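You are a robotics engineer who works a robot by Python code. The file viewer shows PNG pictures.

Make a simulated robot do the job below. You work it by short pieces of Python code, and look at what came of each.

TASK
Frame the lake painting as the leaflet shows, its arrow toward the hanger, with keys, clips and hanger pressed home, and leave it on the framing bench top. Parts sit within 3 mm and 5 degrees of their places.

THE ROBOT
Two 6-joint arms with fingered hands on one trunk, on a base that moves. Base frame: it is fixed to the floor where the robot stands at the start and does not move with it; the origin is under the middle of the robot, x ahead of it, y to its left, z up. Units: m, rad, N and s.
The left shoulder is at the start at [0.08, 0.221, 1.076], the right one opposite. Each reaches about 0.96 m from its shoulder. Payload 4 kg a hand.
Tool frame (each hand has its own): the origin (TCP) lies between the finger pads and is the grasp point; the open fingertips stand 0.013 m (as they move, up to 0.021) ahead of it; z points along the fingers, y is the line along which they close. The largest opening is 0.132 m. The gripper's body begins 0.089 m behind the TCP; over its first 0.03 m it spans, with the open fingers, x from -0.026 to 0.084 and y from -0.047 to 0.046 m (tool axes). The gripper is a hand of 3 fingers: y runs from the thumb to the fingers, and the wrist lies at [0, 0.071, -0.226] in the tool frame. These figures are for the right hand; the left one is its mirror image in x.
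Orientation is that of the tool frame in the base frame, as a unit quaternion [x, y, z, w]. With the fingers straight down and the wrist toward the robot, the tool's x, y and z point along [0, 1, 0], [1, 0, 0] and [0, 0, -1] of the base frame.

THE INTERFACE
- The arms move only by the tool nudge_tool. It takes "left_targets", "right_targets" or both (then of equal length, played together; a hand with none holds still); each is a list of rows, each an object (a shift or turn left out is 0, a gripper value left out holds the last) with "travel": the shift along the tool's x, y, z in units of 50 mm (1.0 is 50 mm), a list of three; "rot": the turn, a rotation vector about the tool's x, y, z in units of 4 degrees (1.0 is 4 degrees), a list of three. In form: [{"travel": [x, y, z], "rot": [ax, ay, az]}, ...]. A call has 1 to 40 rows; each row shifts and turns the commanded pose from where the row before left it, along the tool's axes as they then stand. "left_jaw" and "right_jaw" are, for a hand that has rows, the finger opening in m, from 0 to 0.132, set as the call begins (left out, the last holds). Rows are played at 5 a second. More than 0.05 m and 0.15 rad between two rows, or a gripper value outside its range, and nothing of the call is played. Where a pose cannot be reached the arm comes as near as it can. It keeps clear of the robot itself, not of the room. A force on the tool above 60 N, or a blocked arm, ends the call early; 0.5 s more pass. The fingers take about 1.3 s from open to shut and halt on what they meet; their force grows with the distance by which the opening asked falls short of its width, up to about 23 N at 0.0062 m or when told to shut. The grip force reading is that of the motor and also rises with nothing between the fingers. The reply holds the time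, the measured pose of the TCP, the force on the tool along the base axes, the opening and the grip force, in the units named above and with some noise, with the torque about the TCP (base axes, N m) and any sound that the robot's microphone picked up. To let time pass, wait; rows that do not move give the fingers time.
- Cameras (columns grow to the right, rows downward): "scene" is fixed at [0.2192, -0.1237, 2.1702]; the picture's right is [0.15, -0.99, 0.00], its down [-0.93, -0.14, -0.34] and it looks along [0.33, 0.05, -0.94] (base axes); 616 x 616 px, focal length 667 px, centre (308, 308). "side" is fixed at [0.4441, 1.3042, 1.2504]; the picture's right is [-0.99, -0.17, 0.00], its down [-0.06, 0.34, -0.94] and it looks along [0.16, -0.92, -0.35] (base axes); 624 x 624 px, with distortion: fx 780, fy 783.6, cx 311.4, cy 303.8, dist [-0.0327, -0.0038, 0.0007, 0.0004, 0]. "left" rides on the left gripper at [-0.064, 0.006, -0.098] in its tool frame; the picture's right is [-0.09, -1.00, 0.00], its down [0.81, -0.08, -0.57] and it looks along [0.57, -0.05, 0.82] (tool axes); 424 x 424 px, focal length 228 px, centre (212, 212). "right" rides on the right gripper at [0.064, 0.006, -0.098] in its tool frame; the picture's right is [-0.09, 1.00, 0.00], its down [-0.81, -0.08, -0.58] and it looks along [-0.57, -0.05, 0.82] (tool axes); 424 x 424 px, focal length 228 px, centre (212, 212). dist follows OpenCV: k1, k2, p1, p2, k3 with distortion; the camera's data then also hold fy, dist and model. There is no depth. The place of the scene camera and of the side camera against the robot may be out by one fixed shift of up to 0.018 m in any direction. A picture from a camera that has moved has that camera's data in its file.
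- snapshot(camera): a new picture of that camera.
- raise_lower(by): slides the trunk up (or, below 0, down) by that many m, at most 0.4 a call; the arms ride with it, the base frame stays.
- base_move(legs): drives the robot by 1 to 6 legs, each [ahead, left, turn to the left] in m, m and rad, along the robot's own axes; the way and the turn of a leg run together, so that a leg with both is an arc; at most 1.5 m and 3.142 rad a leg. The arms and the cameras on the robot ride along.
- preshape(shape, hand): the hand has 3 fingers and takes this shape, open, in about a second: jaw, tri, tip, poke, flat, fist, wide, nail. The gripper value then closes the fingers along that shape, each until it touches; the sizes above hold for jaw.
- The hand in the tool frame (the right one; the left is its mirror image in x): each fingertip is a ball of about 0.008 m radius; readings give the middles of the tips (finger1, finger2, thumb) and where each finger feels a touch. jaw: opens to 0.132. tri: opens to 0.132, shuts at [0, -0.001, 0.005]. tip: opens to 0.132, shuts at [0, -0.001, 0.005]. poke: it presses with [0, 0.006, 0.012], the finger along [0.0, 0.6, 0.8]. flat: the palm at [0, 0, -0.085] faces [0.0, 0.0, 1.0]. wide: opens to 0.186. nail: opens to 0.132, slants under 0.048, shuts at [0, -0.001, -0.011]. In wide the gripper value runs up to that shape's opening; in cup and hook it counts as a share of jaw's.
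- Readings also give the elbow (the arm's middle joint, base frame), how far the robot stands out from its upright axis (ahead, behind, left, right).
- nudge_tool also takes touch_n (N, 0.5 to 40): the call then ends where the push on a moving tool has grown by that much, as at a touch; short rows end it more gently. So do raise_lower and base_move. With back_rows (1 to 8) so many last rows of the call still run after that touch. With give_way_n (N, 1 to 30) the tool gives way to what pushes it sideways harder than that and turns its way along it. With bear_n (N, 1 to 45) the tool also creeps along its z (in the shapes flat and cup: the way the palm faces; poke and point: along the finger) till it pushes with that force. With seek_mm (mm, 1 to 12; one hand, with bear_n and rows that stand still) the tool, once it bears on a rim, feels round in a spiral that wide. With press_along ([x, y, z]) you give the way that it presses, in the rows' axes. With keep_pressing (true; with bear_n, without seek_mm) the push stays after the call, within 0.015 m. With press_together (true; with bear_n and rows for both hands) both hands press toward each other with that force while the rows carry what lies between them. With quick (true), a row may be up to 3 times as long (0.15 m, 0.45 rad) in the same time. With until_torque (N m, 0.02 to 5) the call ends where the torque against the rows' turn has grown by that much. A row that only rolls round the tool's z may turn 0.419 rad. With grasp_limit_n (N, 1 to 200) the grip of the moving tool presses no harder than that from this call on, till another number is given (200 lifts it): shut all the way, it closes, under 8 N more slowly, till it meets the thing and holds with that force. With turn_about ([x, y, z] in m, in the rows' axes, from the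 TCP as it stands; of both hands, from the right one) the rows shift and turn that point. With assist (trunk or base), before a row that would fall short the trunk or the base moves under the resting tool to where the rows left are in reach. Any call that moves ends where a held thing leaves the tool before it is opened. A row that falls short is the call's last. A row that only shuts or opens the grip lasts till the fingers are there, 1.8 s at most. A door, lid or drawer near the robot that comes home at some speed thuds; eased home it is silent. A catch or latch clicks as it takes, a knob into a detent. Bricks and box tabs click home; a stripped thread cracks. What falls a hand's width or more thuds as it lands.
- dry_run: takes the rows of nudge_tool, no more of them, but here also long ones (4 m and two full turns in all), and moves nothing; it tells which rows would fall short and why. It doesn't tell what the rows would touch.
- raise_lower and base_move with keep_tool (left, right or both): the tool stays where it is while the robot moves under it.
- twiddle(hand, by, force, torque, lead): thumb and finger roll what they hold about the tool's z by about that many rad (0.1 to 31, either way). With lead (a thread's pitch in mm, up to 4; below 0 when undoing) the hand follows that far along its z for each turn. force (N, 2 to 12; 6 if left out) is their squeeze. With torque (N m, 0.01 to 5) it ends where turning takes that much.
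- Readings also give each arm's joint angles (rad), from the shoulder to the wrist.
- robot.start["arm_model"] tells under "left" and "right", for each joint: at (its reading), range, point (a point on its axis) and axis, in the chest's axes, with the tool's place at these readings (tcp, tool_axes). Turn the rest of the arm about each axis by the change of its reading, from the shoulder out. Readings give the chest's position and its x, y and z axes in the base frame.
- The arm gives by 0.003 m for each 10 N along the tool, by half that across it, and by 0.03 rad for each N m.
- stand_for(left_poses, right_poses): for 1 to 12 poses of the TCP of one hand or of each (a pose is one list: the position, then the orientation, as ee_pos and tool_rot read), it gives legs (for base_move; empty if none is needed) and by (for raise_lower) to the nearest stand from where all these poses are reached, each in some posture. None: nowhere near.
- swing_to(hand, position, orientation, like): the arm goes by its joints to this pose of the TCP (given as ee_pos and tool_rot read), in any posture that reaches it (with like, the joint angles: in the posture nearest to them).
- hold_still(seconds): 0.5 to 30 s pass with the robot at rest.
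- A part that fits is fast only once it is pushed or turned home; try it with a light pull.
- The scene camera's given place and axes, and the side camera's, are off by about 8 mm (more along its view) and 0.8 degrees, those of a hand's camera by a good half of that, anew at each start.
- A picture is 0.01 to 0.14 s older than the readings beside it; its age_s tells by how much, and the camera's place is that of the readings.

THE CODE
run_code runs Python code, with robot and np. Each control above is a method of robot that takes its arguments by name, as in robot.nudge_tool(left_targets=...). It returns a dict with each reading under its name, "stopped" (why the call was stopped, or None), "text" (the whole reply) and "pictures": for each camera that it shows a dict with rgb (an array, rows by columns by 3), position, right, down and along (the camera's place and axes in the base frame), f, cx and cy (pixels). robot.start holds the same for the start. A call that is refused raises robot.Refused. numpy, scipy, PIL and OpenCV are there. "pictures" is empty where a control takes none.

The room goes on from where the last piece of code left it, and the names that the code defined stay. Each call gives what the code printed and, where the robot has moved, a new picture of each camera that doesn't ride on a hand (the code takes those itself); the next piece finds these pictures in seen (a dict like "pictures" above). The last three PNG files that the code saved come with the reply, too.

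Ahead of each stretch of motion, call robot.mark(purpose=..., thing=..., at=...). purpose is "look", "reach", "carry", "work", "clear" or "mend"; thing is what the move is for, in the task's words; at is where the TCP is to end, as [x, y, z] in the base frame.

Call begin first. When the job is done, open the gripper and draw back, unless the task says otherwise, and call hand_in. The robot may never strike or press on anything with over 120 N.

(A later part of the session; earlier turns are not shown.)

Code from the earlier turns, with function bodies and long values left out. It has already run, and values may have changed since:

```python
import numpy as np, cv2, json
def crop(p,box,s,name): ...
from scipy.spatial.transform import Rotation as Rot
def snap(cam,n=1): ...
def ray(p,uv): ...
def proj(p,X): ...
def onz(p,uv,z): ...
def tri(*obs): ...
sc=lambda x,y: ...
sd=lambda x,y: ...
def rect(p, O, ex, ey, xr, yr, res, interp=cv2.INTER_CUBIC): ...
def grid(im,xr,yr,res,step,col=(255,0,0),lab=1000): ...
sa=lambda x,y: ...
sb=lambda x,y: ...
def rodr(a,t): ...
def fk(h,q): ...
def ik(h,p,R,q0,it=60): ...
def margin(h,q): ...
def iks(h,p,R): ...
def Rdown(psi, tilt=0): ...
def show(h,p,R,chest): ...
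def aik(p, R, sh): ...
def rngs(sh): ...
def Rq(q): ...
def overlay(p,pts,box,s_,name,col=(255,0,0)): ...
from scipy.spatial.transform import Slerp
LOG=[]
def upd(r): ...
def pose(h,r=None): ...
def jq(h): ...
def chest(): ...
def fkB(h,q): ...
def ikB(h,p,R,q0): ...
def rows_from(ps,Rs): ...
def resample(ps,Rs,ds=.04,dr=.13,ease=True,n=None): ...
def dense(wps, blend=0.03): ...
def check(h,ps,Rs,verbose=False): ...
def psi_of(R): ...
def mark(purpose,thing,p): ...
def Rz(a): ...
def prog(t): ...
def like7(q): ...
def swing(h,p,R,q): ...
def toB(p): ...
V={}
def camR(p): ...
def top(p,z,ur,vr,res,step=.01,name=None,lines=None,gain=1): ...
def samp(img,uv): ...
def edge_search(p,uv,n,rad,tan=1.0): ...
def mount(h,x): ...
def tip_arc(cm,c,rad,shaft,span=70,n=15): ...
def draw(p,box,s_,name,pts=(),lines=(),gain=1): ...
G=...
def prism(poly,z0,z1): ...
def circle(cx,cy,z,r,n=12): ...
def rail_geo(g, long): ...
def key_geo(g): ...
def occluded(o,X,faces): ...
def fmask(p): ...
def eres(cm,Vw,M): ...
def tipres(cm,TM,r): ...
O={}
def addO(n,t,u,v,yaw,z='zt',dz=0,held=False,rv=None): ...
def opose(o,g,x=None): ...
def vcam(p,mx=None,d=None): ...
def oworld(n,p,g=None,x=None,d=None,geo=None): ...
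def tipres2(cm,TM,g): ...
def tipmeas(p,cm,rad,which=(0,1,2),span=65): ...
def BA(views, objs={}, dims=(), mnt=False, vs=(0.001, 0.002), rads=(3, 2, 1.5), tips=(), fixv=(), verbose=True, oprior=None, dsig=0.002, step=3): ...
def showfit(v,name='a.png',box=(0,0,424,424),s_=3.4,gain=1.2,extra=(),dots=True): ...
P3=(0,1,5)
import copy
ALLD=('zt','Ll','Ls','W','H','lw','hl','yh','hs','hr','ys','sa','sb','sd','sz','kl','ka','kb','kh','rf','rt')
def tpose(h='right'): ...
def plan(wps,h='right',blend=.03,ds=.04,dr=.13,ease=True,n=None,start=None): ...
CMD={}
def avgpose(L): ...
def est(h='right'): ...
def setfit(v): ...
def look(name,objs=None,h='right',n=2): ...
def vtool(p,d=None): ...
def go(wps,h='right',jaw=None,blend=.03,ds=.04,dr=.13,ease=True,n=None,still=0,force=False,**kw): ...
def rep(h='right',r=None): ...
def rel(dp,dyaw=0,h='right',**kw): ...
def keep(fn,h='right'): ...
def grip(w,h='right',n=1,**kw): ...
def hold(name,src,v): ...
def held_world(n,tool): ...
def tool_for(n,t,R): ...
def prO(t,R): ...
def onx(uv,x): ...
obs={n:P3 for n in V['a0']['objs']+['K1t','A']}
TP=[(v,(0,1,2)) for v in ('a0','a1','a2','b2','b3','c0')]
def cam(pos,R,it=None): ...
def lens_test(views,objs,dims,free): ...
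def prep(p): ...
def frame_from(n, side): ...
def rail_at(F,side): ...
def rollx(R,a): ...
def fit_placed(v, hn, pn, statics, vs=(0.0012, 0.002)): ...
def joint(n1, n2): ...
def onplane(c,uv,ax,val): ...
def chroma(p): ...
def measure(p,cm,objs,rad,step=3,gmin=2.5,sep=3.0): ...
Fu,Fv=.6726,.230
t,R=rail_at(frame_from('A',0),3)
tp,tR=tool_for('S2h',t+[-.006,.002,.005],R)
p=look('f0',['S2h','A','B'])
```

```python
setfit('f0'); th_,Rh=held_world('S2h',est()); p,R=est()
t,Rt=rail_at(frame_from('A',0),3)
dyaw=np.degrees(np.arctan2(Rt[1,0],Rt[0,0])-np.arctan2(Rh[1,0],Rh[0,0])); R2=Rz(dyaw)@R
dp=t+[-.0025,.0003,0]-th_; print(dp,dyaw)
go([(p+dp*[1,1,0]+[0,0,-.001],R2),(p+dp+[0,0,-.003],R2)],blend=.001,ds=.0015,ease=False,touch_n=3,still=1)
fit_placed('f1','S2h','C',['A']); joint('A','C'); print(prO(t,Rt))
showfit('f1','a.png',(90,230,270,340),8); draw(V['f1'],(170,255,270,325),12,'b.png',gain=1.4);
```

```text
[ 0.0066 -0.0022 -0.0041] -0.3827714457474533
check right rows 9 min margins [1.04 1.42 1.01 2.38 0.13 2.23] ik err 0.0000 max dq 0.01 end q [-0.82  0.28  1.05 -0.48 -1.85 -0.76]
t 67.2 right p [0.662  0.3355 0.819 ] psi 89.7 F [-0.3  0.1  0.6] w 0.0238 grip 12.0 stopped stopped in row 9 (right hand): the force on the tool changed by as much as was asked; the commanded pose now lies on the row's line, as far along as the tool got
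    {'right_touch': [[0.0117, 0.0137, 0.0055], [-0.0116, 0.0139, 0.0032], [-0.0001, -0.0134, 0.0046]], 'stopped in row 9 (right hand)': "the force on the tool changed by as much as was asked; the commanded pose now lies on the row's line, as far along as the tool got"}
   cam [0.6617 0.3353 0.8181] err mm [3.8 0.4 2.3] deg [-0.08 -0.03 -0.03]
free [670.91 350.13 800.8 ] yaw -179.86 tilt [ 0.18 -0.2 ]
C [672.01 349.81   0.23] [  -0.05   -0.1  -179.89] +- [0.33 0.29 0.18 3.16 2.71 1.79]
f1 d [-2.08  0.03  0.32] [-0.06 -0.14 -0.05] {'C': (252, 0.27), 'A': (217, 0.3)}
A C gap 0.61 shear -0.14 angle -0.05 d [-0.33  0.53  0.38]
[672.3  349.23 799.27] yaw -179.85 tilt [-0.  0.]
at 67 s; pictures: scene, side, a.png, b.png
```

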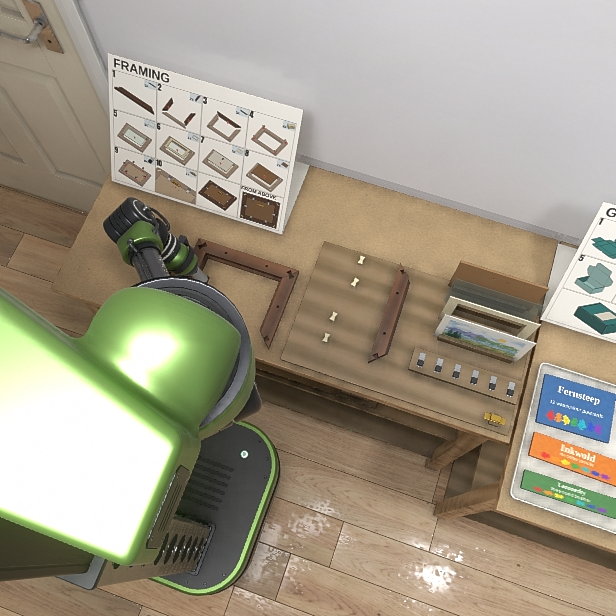

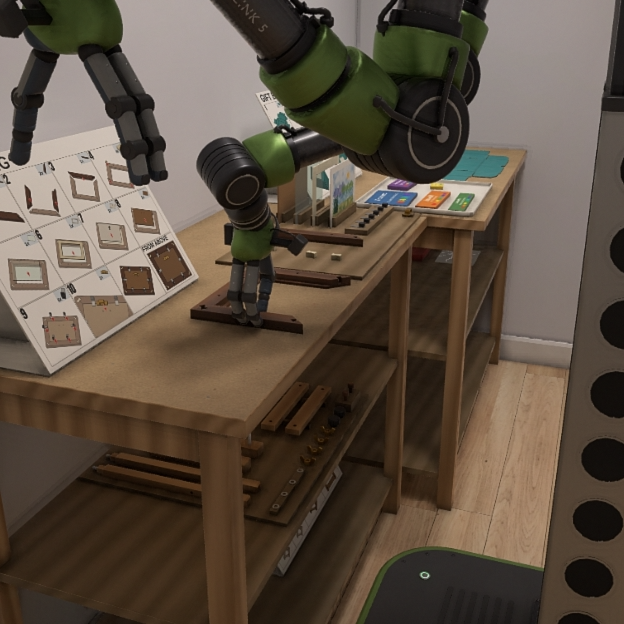

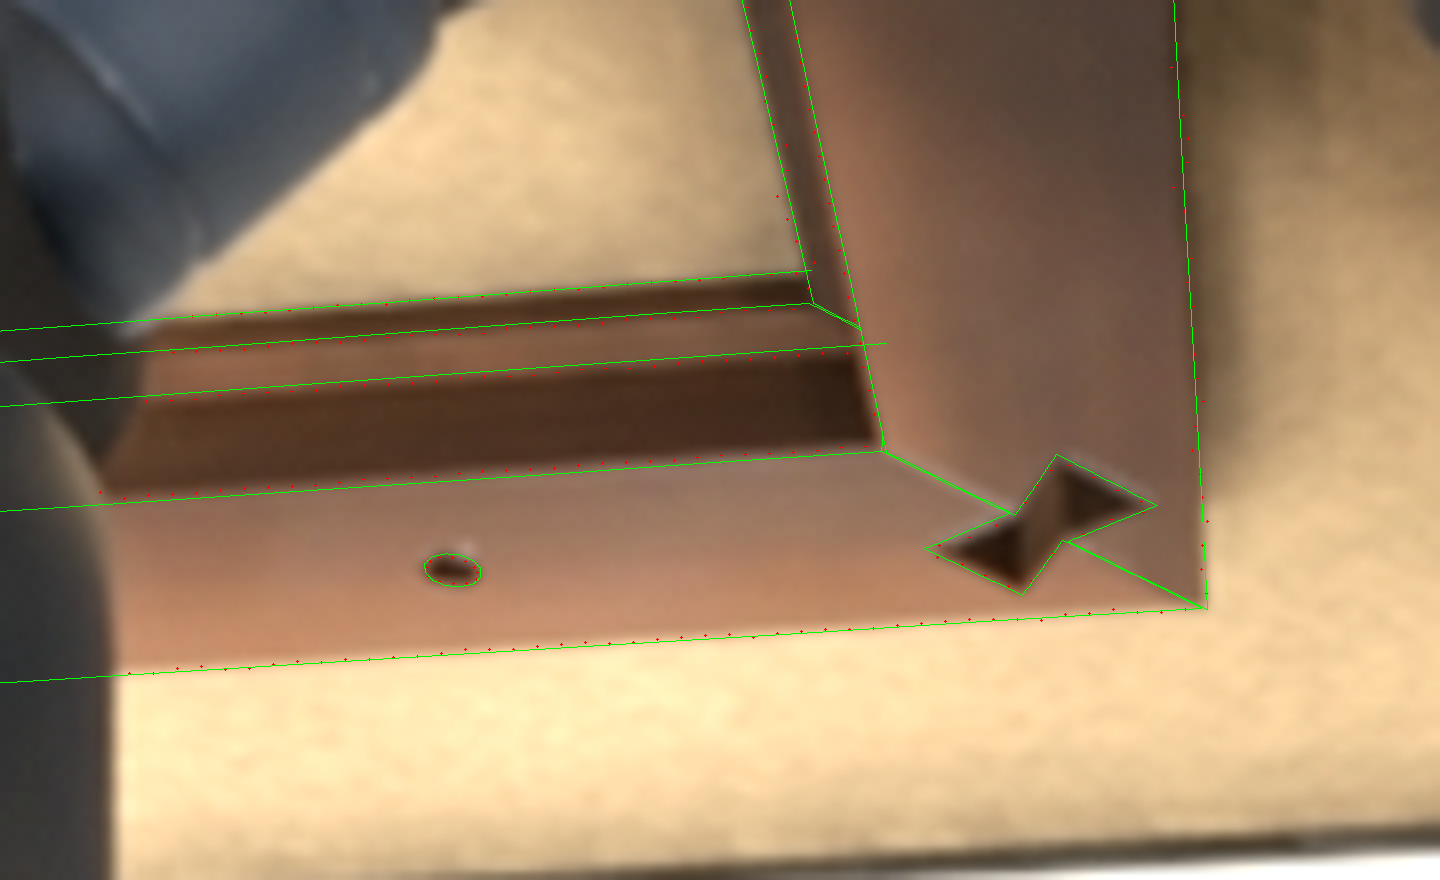

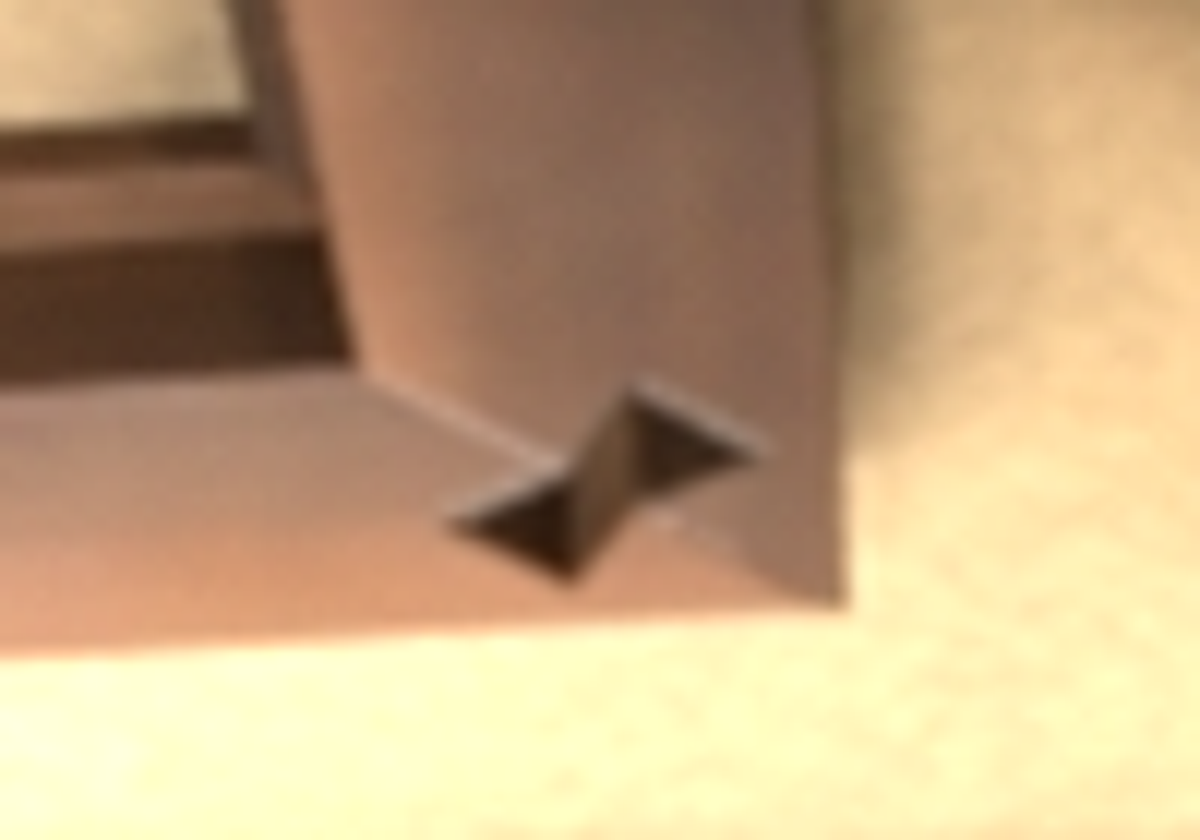

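```python
G['hl']=.0047
O['C']['x'][2:5]=0
BA(['f1'],{'C':P3},vs=(.002,.003),rads=(2,1.5,1.5)); joint('A','C')
c=vcam(V['f1']); zt_=G['zb']+G['H']
top(c,zt_,(.725,.775),(.305,.36),.00006,.005,'a.png',gain=1.5);
```

```text
C [672.62 349.83   0.  ] [   0.      0.   -179.96] +- [0.28 0.33 2.38]
f1 d [-1.45  0.03  0.16] [-0.16 -0.04 -0.11] {'C': (252, 0.29), 'A': (217, 0.15)}
A C gap 0.12 shear -0.52 angle -0.11 d [0.28 0.45 0.  ]
at 67 s; pictures: a.png
```

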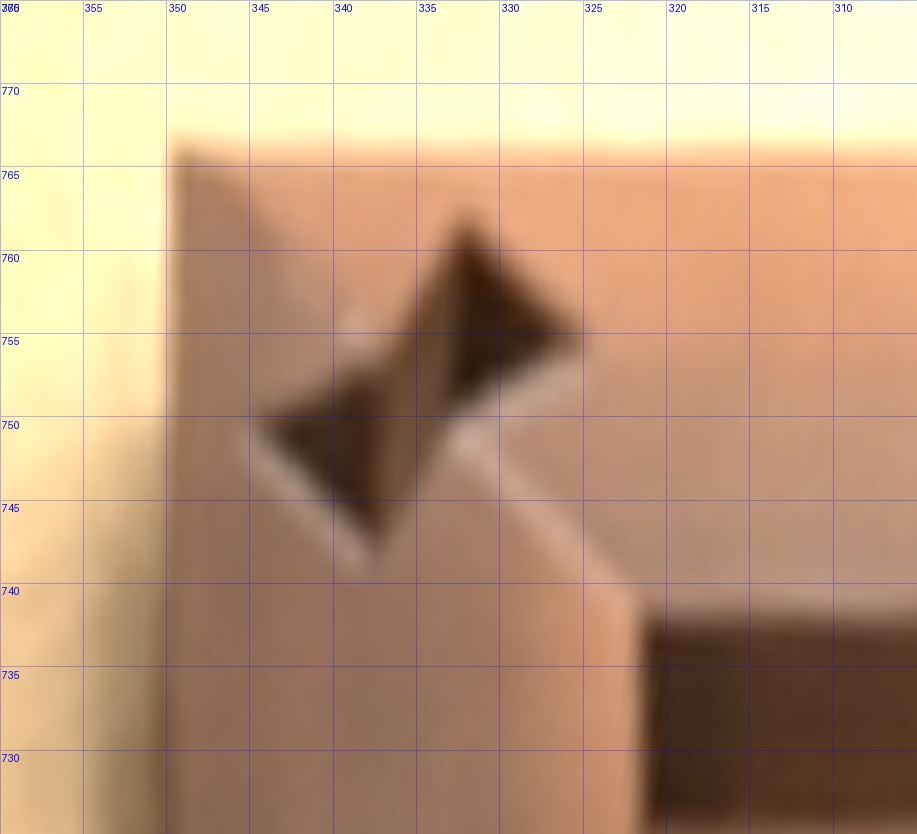

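```python
setfit('f1')
rel([-.0003,-.0005,0],still=1)
mark('clear','second short rail',est()[0]+[0,0,.03])
rel([0,0,.0004],jaw=.036,still=2)
p=look('f2',['A','C']); BA(['f2'],{'C':P3},vs=(.002,.003),rads=(3,2,1.5)); setfit('f2'); joint('A','C')
top(vcam(p),zt_,(.725,.775),(.305,.36),.00006,.005,'a.png',gain=1.5);
```

```text
check right rows 1 min margins [1.05 1.44 1.01 2.38 0.15 2.24] ik err 0.0000 max dq 0.01 end q [-0.82  0.28  1.05 -0.48 -1.85 -0.76]
t 67.8 right p [0.6621 0.3342 0.8186] psi 89.7 F [ 0.3 -0.7 -0.5] w 0.0238 grip 11.7 stopped None
    {'right_touch': [[0.0108, 0.0139, 0.0054], [-0.0117, 0.015, 0.0048], [-0.0001, -0.0145, 0.0039]]}
   cam [0.6602 0.3335 0.8184] err mm [ 0.1 -1.4 -0.1] deg [0.22 0.01 0.29]
check right rows 1 min margins [1.05 1.43 1.02 2.38 0.15 2.24] ik err 0.0000 max dq 0.01 end q [-0.81  0.28  1.05 -0.48 -1.85 -0.77]
t 69.1 right p [0.662  0.3342 0.8188] psi 89.7 F [ 0.1 -0.  -0. ] w 0.0351 grip 0.0 stopped None
   cam [0.6602 0.3335 0.8187] err mm [-0.2 -0.9 -0.2] deg [0.13 0.03 0.18]
C [671.79 348.76   0.  ] [   0.      0.   -179.84] +- [0.28 0.34 2.47]
f2 d [-0.88  0.36  0.13] [-0.03 -0.02 -0.11] {'A': (210, 0.17), 'C': (284, 0.25)}
A C gap 0.04 shear 0.68 angle 0.01 d [-0.51 -0.45  0.  ]
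at 69 s; pictures: scene, side, a.png
```

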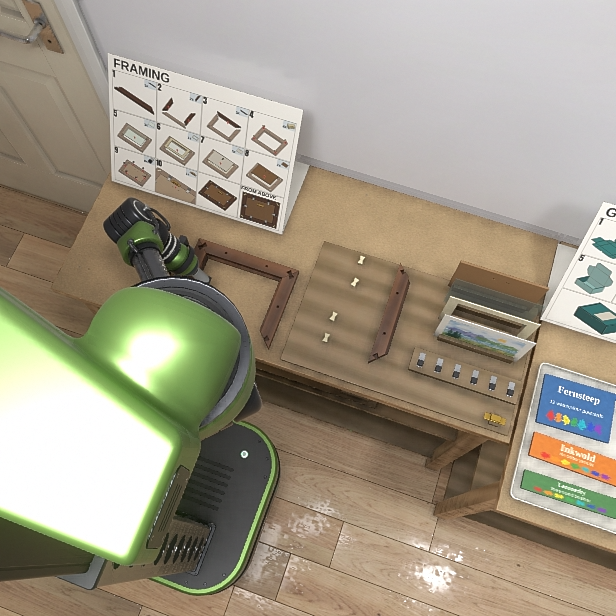

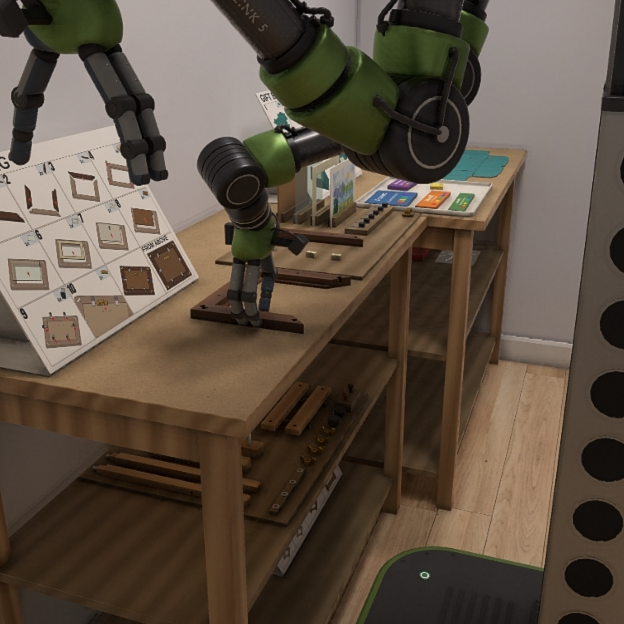

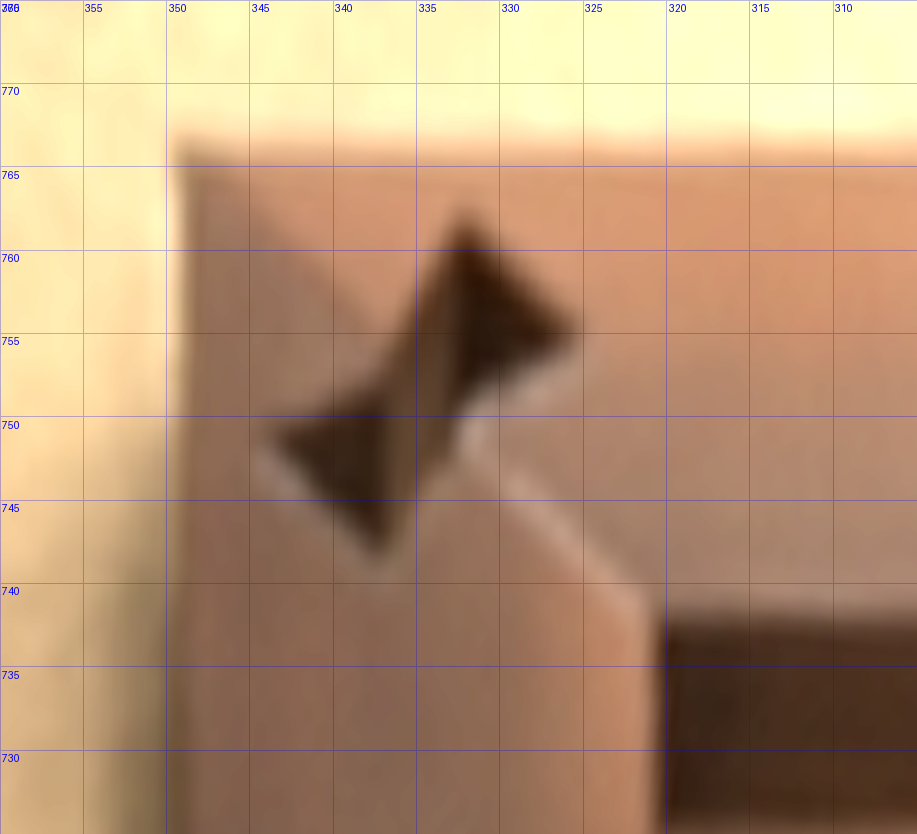

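```python
def jseg(a,b,qa,qb=None,h='right',n=40,side=None):
    # joint-space segment between two poses, with the model error blended out
    qa,e=ikB(h,a[0],a[1],qa)
    if qb is None:
        c,C=chest(); qs=[q for q in iks(h,C.T@(b[0]-c),C.T@b[1]) if q[4]<0]; qb=max(qs,key=lambda q:margin(h,q).min())
    L=[fkB(h,qa+(qb-qa)*t) for t in np.linspace(0,1,n)]
    return [x[0] for x in L],[x[1] for x in L],qb
def smooth(P,Rs,k=.03):
    P=np.array(P);RR=Rot.from_matrix(np.array(Rs)); c=np.linalg.norm(np.diff(P,axis=0),axis=1)+.05*(RR[:-1].inv()*RR[1:]).magnitude()+1e-9; s=np.r_[0,np.cumsum(c)]
    t=np.linspace(0,s[-1],int(s[-1]/.002)+2); P2=np.stack([np.interp(t,s,P[:,i]) for i in range(3)],1); R2=Slerp(s,RR)(np.clip(t,0,s[-1])); Po=[];Ro=[];m=int(k/.002/2)
    for i in range(len(t)):
        w=min(m,i,len(t)-1-i); Po.append(P2[i-w:i+w+1].mean(0)); Ro.append(R2[i-w:i+w+1].mean().as_matrix())
    return Po,Ro
def goj(pre,post,h='right',jaw=None,still=2,zmin=None,dry=False,ds=.04,dr=.13,straight=True,**kw):
    # pre: waypoints after the start, post: waypoints to the end; joint-space in between
    st=est(h); W0=[st]+list(pre); P,Rs=dense(W0,.01) if pre else ([st[0]],[st[1]])
    P2,R2,qb=jseg(W0[-1],post[0],jq(h),h=h); P=list(P)+P2[1:];Rs=list(Rs)+R2[1:]
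    if len(post)>1: P3_,R3_=dense(post,.01); P+=P3_[1:];Rs+=R3_[1:]
    P,Rs=smooth(P,Rs); ps,Rs=resample(P,Rs,ds,dr); m,e=check(h,ps,Rs)
    print('   z',np.round([x[2] for x in P2[::4]],3),'tilt',np.round([np.degrees(np.arccos(-x[2,2])) for x in R2[::4]]))
    if dry: return ps,Rs
    if m<0 or e>.002 or (zmin and min(x[2] for x in P2)<zmin): raise RuntimeError('bad path')
    return run(ps,Rs,h,jaw,still,**kw)
def run(ps,Rs,h='right',jaw=None,still=2,**kw):
    rows=rows_from(ps,Rs)+[{'travel':[0,0,0],'rot':[0,0,0]}]*still
    if jaw is not None: kw[h+'_jaw']=float(jaw)
    while rows:
        r=upd(robot.nudge_tool(**{h+'_targets':rows[:40]},**kw)); rows=rows[40:]
        if r['stopped']: break
    if not r['stopped']: CMD[(h,len(LOG))]=(ps[-1],Rs[-1])
    rep(h); p,R=tpose(h); print('   cam',p,'err mm',((p-ps[-1])*1000).round(1),'deg',np.degrees(Rot.from_matrix(R@Rs[-1].T).as_rotvec()).round(2))
    return r
gp=np.array([.7372,-.1062,.8240]); gR=Rdown(270.3,3); p,R=est()
ps,Rs=goj([(p+[0,0,.04],R)],[(gp+[0,0,.045],gR),(gp+[0,0,.03],gR)],dry=True); print(ps[::2])
```

```text
check right rows 27 min margins [1.05 1.38 1.02 2.3  0.04 1.92] ik err 0.0000 max dq 0.10 end q [ 0.53  0.24  1.23  0.56 -1.8   1.07]
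   z [0.859 0.855 0.854 0.853 0.854 0.855 0.856 0.858 0.861 0.865] tilt [ 0.  5. 10. 13. 16. 16. 16. 14. 11.  7.]
[[ 0.6597  0.3345  0.8189]
 [ 0.6719  0.3261  0.8576]
 [ 0.7025  0.3012  0.855 ]
 [ 0.7304  0.2713  0.8537]
 [ 0.7545  0.237   0.8533]
 [ 0.7739  0.1988  0.8536]
 [ 0.7879  0.158   0.8542]
 [ 0.796   0.1155  0.8551]
 [ 0.7982  0.0727  0.8563]
 [ 0.7945  0.0308  0.8576]
 [ 0.7855 -0.009   0.8594]
 [ 0.772  -0.046   0.8618]
 [ 0.7548 -0.0794  0.865 ]
 [ 0.7382 -0.1047  0.8641]]
at 69 s; pictures: none, as the robot has not moved
```

```python
mark('reach','last long rail',gp)
goj([(p+[0,0,.046],R)],[(gp+[0,0,.05],gR),(gp+[0,0,.03],gR)],jaw=.040)
p=look('g0',['L1t','K1t','K2t','K3t','K4t']); BA(['g0'],vs=(.002,.003),rads=(8,6,4,3,2,1.5)); setfit('g0'); showfit('g0','a.png');
```

```text
check right rows 28 min margins [1.05 1.38 1.02 2.3  0.02 1.91] ik err 0.0000 max dq 0.10 end q [ 0.53  0.24  1.23  0.56 -1.8   1.07]
   z [0.865 0.861 0.859 0.859 0.86  0.86  0.862 0.864 0.866 0.87 ] tilt [ 0.  5. 10. 14. 16. 17. 16. 14. 11.  7.]
t 75.3 right p [ 0.7395 -0.107   0.8525] psi -89.4 F [ 0.  -0.4 -0.2] w 0.0387 grip 0.0 stopped None
   cam [ 0.7381 -0.1078  0.8529] err mm [ 0.9 -1.6 -1.1] deg [0.15 0.3  0.28]
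g0 d [ 0.37 -0.51 -1.  ] [ 0.04 -0.09 -0.02] {'L1t': (260, 0.16), 'K2t': (29, 0.18), 'K3t': (7, 0.1), 'K4t': (5, 0.33)}
at 75 s; pictures: scene, side, a.png
```

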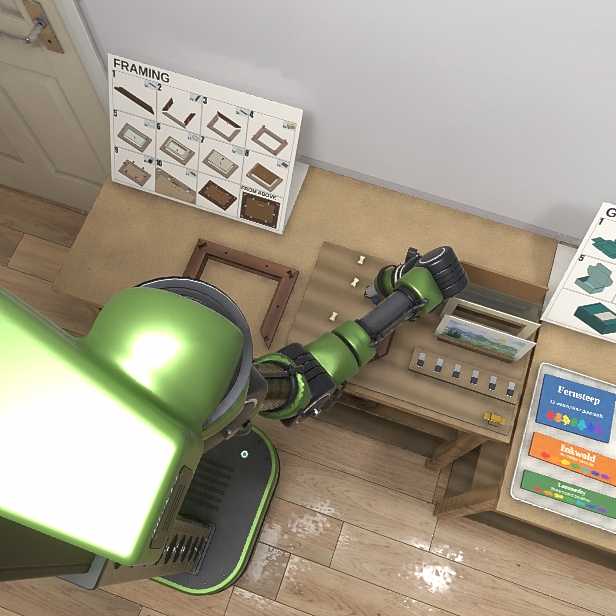

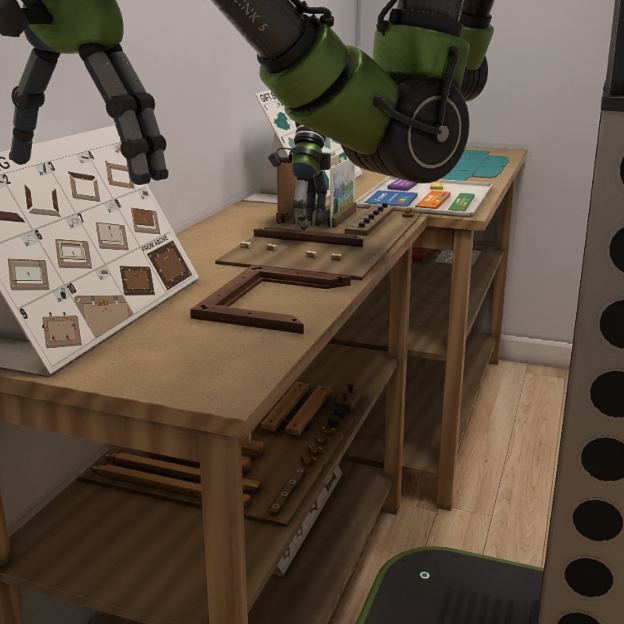

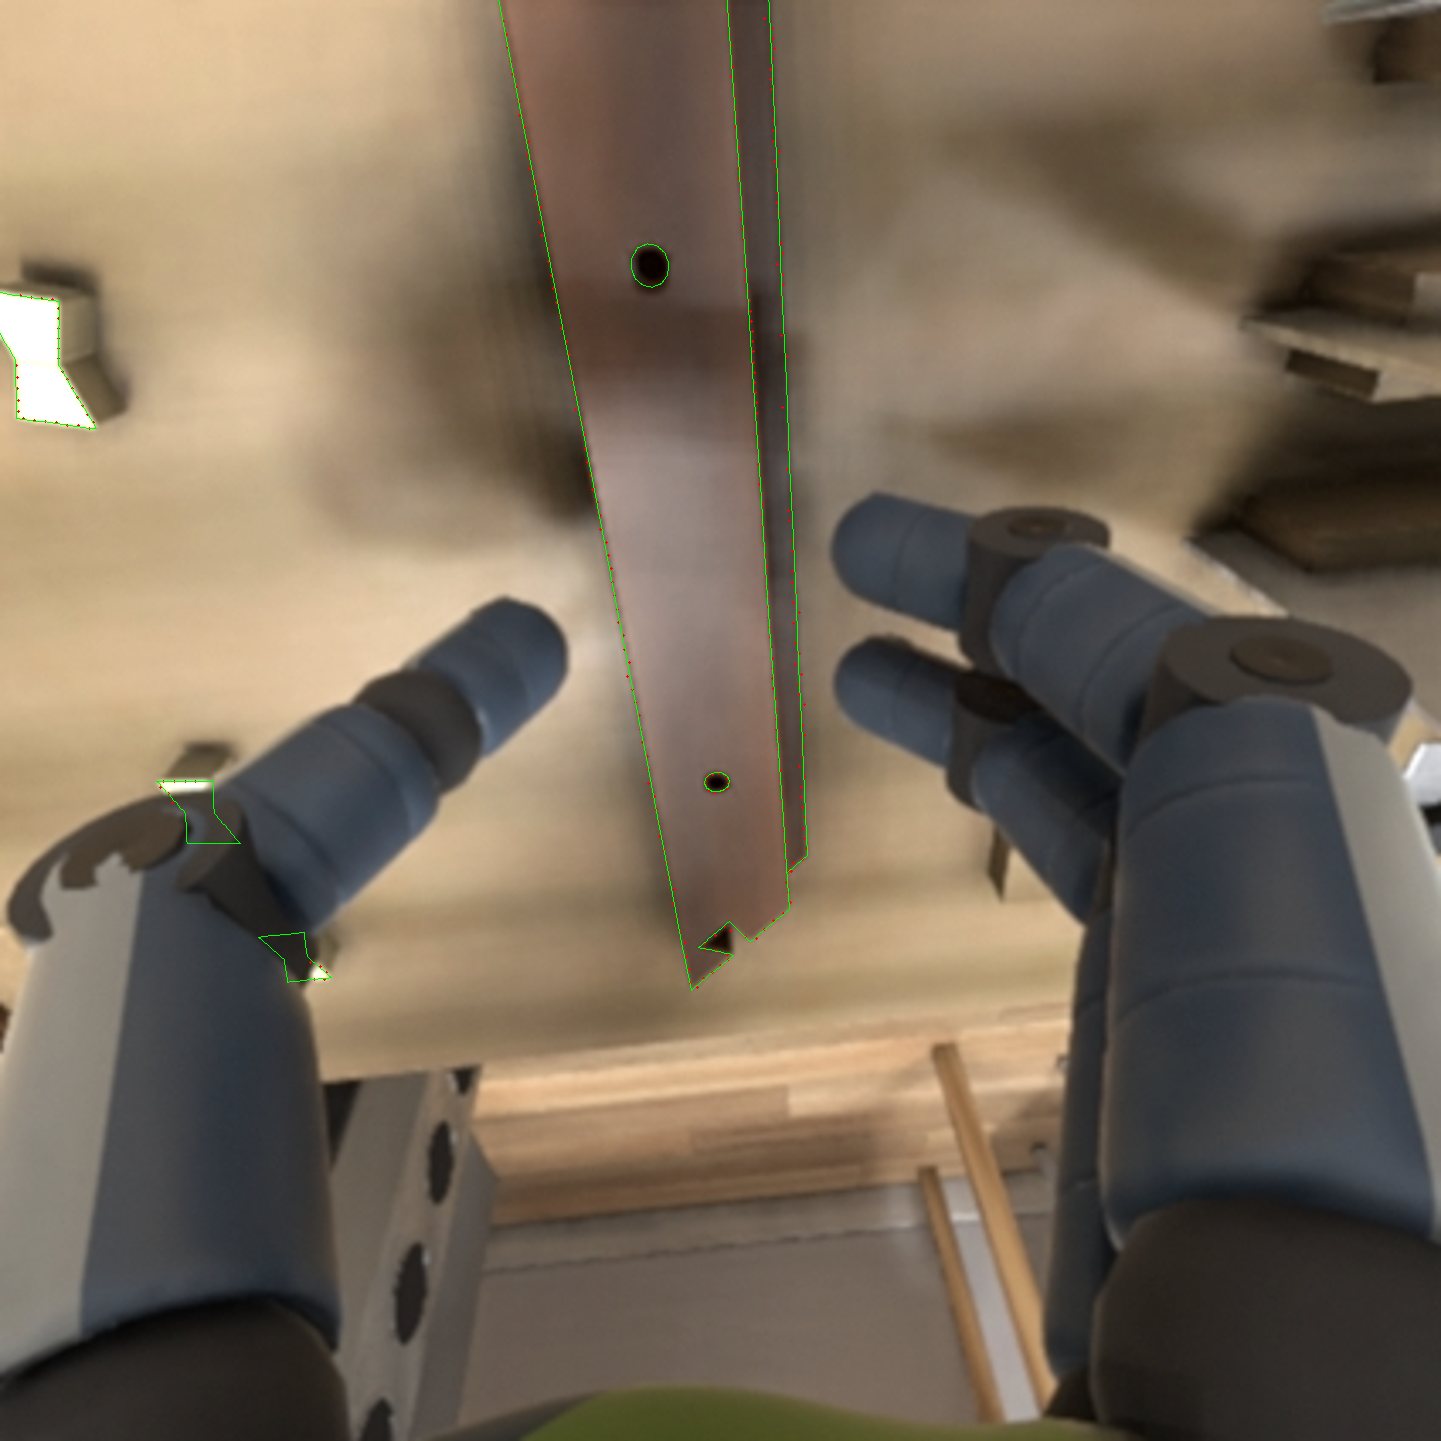

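```python
gp=np.array([.7372,-.1062,.8238])
r=go([(gp+[0,0,.014],gR),(gp,gR)],blend=.008,ds=.007,touch_n=4)
if not r['stopped']: grip(.015,n=4,grasp_limit_n=12)
O['L1g']=copy.deepcopy(O['L1t']); O['L1g']['x'][2:4]=[.001,.04]
p=look('g1',['L1g','K1t','K2t','K3t','K4t']); BA(['g1'],{'L1g':range(6)},vs=(.0007,.002),rads=(6,4,3,2,1.5)); setfit('g1'); hold('L1h','L1g','g1'); print(O['L1h']['x'])
showfit('g1','a.png',s_=2.5)
def rail_between():
    P=[]
    for n,s in (('B',-1),('C',1)):
        t,R=opose(O[n],G); P.append(t+R@[s*(G['Ls']/2-G['ys']),G['ys'],0])
    d=P[0]-P[1]; L=np.linalg.norm(d); x=d/L; R=np.stack([x,np.cross([0,0,1],x),[0,0,1]],1)
    print('socket spacing %.2f ideal %.2f'%(L*1000,(G['Ll']-2*G['ys'])*1000))
    return (P[0]+P[1])/2-R[:,1]*G['ys'],R
t,Rt=rail_between(); print(prO(t,Rt))
tp,tR=tool_for('L1h',t+[-.008,0,.005],rollx(Rt,-.7)); p,R=est()
ps,Rs=goj([(p+[0,0,.04],R)],[(tp+[-.004,0,.032],tR@Rot.from_euler('x',-5,degrees=True).as_matrix()),(tp,tR)],dry=True)
for a,b in list(zip(ps,Rs))[::2]:
    tt,RR=held_world('L1h',(a,b)); print(tt+RR[:,0]*.119,tt-RR[:,0]*.119)
```

```text
check right rows 6 min margins [1.34 1.4  1.08 2.3  0.21 1.93] ik err 0.0000 max dq 0.03 end q [ 0.52  0.26  1.11  0.55 -1.72  1.02]
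t 77.2 right p [ 0.7372 -0.1061  0.8248] psi -89.4 F [-0.   0.1 -0.1] w 0.0387 grip 0.0 stopped None
   cam [ 0.7373 -0.1062  0.8247] err mm [0.1 0.  0.9] deg [0.05 0.31 0.36]
t 79.0 right p [ 0.7372 -0.1059  0.8246] psi -89.4 F [-0.1 -0.3  0.6] w 0.0256 grip 11.8 stopped None
    {'right_touch': [[0.012, 0.0176, 0.0101], [-0.0112, 0.0171, 0.0098], [0.0003, -0.0138, 0.0039]]}
   tips [[0.0124, 0.0206, 0.0046], [-0.0121, 0.0198, 0.0051], [-0.0005, -0.0199, 0.003]]
L1g [735.96 -91.89   1.63] [  2.3    0.11 180.36] +- [0.75 0.6  0.59 6.11 3.07 2.07]
g1 d [-0.47  0.09  0.51] [0.03 0.01 0.02] {'L1g': (212, 0.17), 'K3t': (4, 0.96)}
[-0.0006 -0.0149  0.0158  0.      0.      0.    ]
socket spacing 206.88 ideal 208.58
[578.14 230.15 799.27] yaw -89.80 tilt [-0.  0.]
check right rows 16 min margins [1.34 1.   0.87 2.31 0.01 1.93] ik err 0.0000 max dq 0.10 end q [-0.51 -0.09  1.53  0.31 -1.99  0.54]
   z [0.865 0.861 0.857 0.854 0.852 0.851 0.85  0.85  0.85  0.852] tilt [3. 4. 5. 6. 7. 7. 8. 9. 9. 9.]
[ 0.617  -0.0926  0.8085] [ 0.855  -0.0911  0.8081]
[ 0.6183 -0.0798  0.8458] [ 0.8555 -0.0599  0.8462]
[ 0.6195 -0.0416  0.8389] [0.845  0.0344 0.8412]
[ 0.6163 -0.0058  0.834 ] [0.817  0.122  0.8374]
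[0.6092 0.0272 0.8312] [0.7734 0.1994 0.8348]
[0.5988 0.0572 0.8304] [0.7169 0.2639 0.8334]
[0.5858 0.0841 0.8316] [0.6508 0.313  0.8334]
[0.5707 0.1077 0.8341] [0.5789 0.3455 0.8344]
[0.5706 0.1112 0.8043] [0.5697 0.3492 0.8043]
at 79 s; pictures: scene, side, a.png
```

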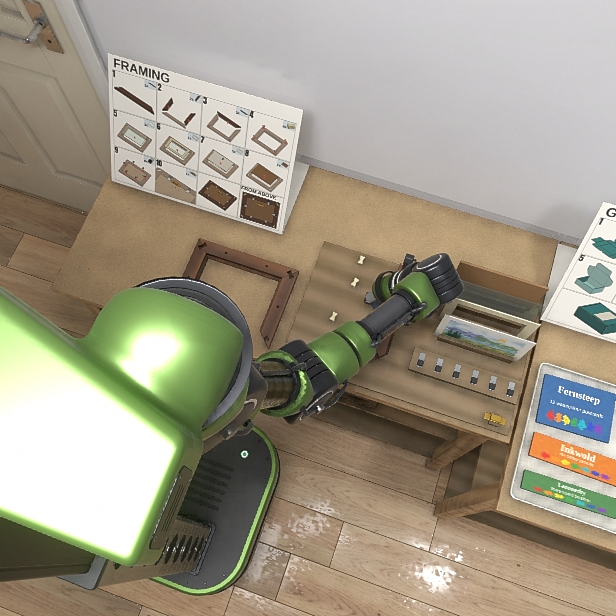

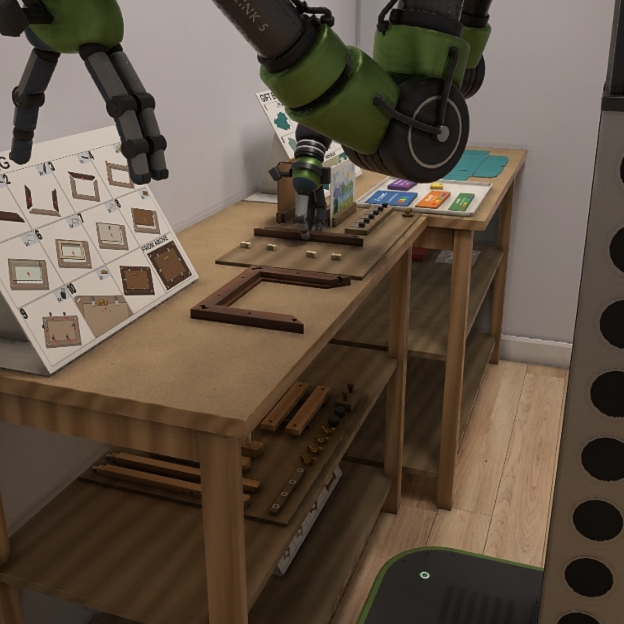

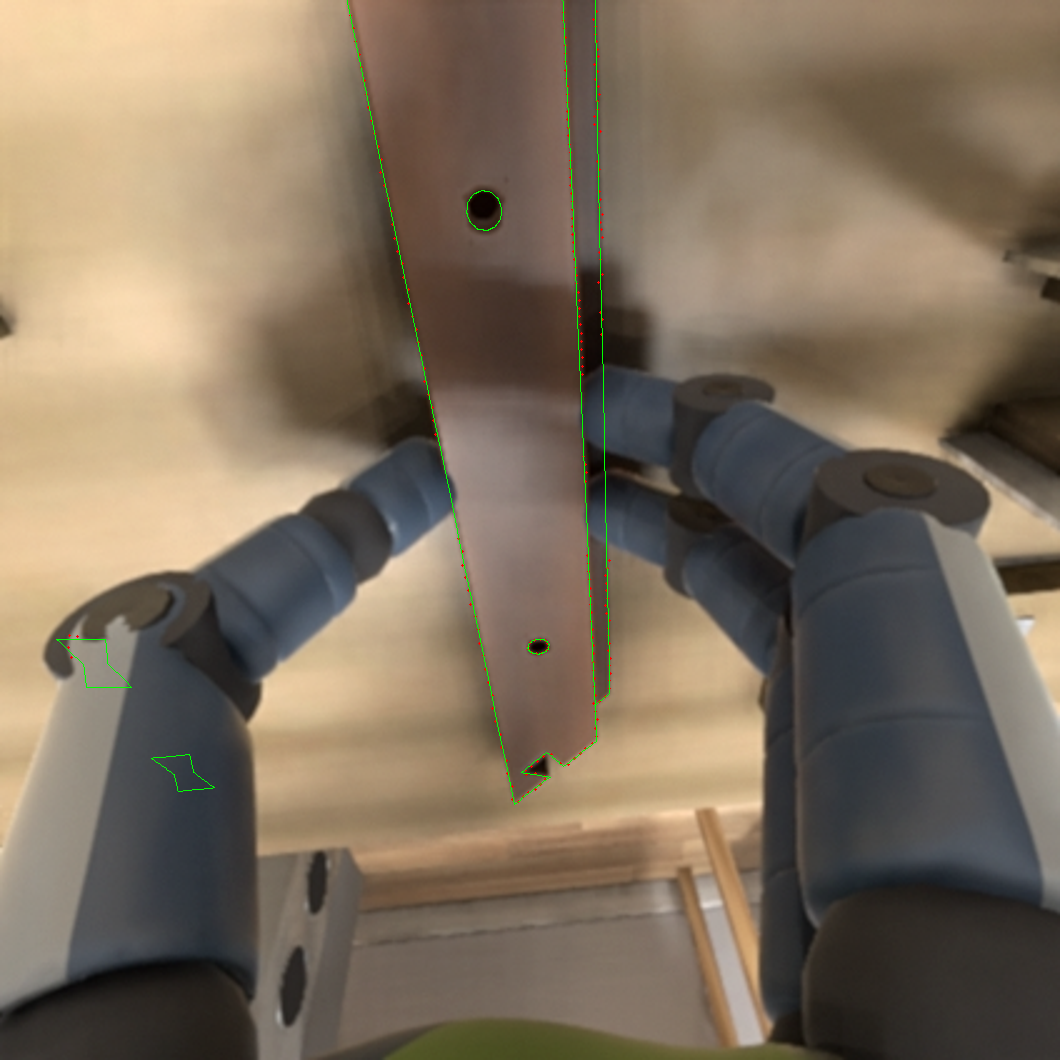

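```python
e=est(); mark('carry','last long rail',tp+[.008,0,-.005])
r=upd(robot.raise_lower(by=.025)); CMD[('right',len(LOG))]=(e[0]+[0,0,.025],e[1]); p,R=est()
goj([(p+[0,0,.015],R)],[(tp+[-.004,0,.032],tR@Rot.from_euler('x',-5,degrees=True).as_matrix()),(tp,tR)],still=3)
p=look('h0',['L1h','A','B','C']); BA(['h0'],{'L1h':range(6)},vs=(.002,.003),rads=(7,5,4,3,2,1.5)); setfit('h0')
print(prO(*held_world('L1h',vtool(p)))); showfit('h0','a.png');
```

```text
check right rows 15 min margins [1.34 1.01 0.96 2.31 0.08 1.96] ik err 0.0000 max dq 0.10 end q [-0.51 -0.07  1.43  0.3  -1.91  0.53]
   z [0.864 0.86  0.857 0.854 0.852 0.85  0.85  0.85  0.85  0.852] tilt [3. 4. 5. 6. 7. 7. 8. 9. 9. 9.]
t 83.8 right p [0.5831 0.2327 0.822 ] psi 0.2 F [ 0.4  0.  -0.8] w 0.0249 grip 11.9 stopped None
    {'right_touch': [[0.0121, 0.0172, 0.0097], [-0.0115, 0.0171, 0.0102], [-0.0001, -0.0145, 0.0039]]}
   cam [0.5833 0.2326 0.8215] err mm [-0.5  1.7  0.2] deg [ 0.01 -0.42 -0.13]
L1h [ -0.57 -15.12  16.3 ] [-0.52 -0.07 -0.14] +- [0.42 0.07 0.29 6.16 2.86 0.67]
h0 d [-1.16 -0.53  0.31] [ 0.02 -0.04 -0.03] {'L1h': (214, 0.2), 'A': (29, 0.11), 'B': (125, 0.16)}
[568.67 230.43 804.23] yaw -89.76 tilt [-0.07 -0.02]
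at 84 s; pictures: scene, side, a.png
```

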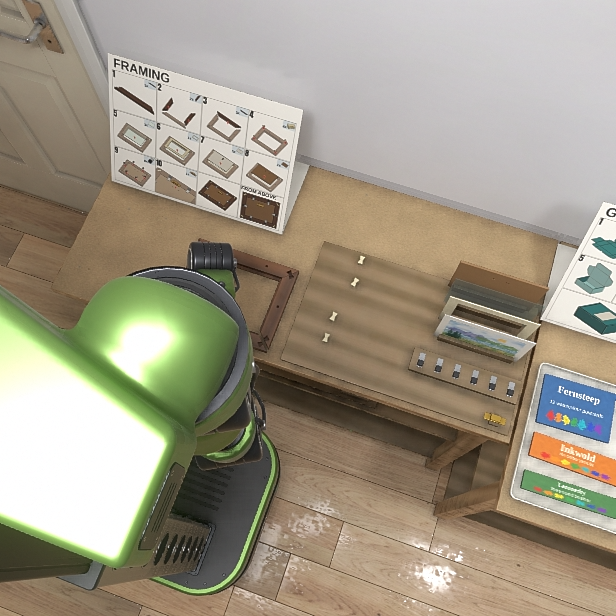

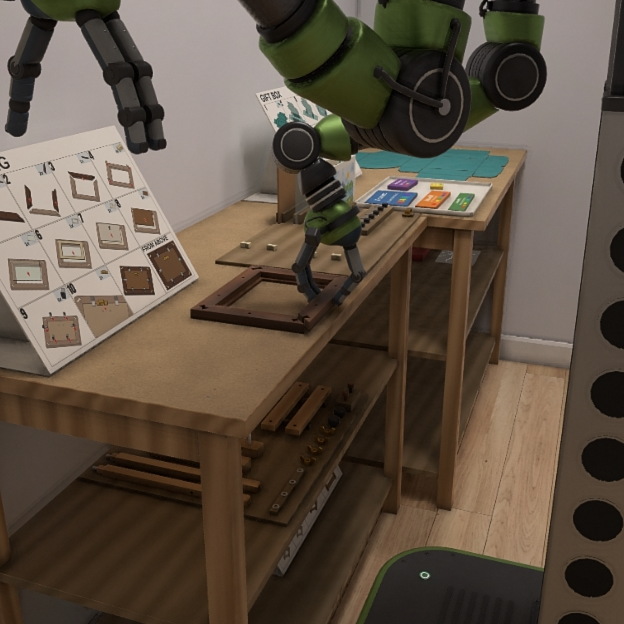

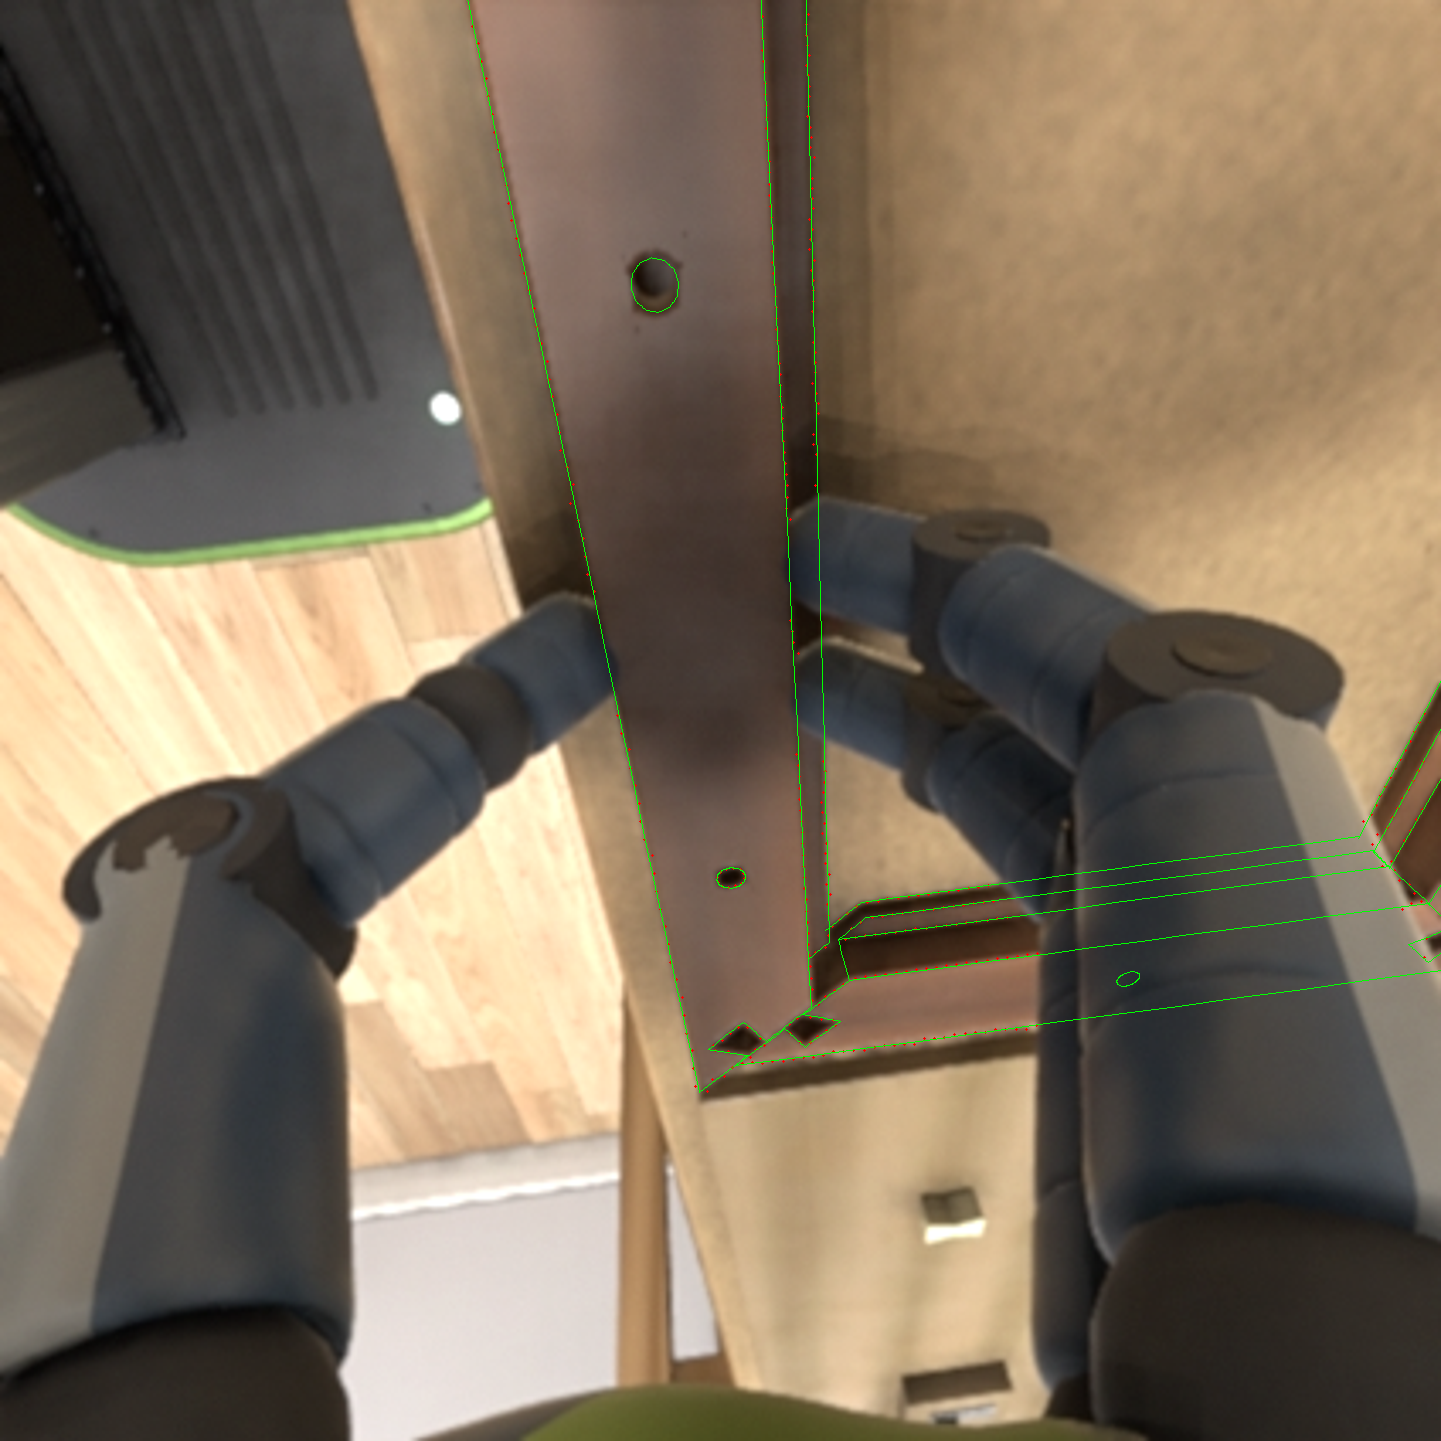

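```python
tp,tR=tool_for('L1h',t+[-.003,0,0],rollx(Rt,-.3))
go([(tp+[0,0,.002],tR),(tp+[0,0,-.003],tR)],blend=.001,ds=.0015,ease=False,touch_n=3,still=1)
fit_placed('h1','L1h','D',['A','B','C'],vs=(.002,.002)); O['D']['x'][2:5]=0; BA(['h1'],{'D':P3},vs=(.002,.003),rads=(2,1.5)); setfit('h1'); hold('L1h','D','h1')
joint('B','D');joint('C','D')
top(vcam(V['h1']),zt_,(.565,.625),(.10,.16),.00007,.005,'a.png',gain=1.5);
```

```text
check right rows 9 min margins [1.36 1.08 1.12 2.56 0.1  2.48] ik err 0.0000 max dq 0.01 end q [-0.5  -0.05  1.39  0.29 -1.89  0.5 ]
t 86.2 right p [0.5922 0.2299 0.8168] psi 0.1 F [-0.4  0.3 -0.8] w 0.0249 grip 12.1 stopped stopped in row 9 (right hand): the force on the tool changed by as much as was asked; the commanded pose now lies on the row's line, as far along as the tool got
    {'right_touch': [[0.0117, 0.0166, 0.0116], [-0.0118, 0.0163, 0.0106], [-0.0003, -0.014, 0.0041]], 'stopped in row 9 (right hand)': "the force on the tool changed by as much as was asked; the commanded pose now lies on the row's line, as far along as the tool got"}
   cam [0.5914 0.2299 0.8165] err mm [ 2.4 -0.9  2.8] deg [-0.35  0.07 -0.04]
free [577.16 228.45 798.18] yaw -89.91 tilt [0.03 0.02]
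D [576.53 229.56  -0.14] [  0.02   0.06 -89.87] +- [0.37 0.41 0.18 2.7  3.31 1.94]
h1 d [-1.05  0.14 -0.32] [ 0.13  0.02 -0.01] {'D': (208, 0.2), 'A': (26, 0.1), 'B': (125, 0.14)}
D [576.54 229.69   0.  ] [  0.     0.   -89.88] +- [0.42 0.3  2.61]
h1 d [-1.05  0.13 -0.18] [ 0.21  0.04 -0.02] {'D': (210, 0.19), 'A': (26, 0.1), 'B': (125, 0.15)}
B D gap 0.29 shear -2.18 angle 0.26 d [-1.75 -1.34  0.  ]
C D gap 0.76 shear -1.29 angle -0.04 d [-1.45  0.37  0.  ]
at 86 s; pictures: scene, side, a.png
```

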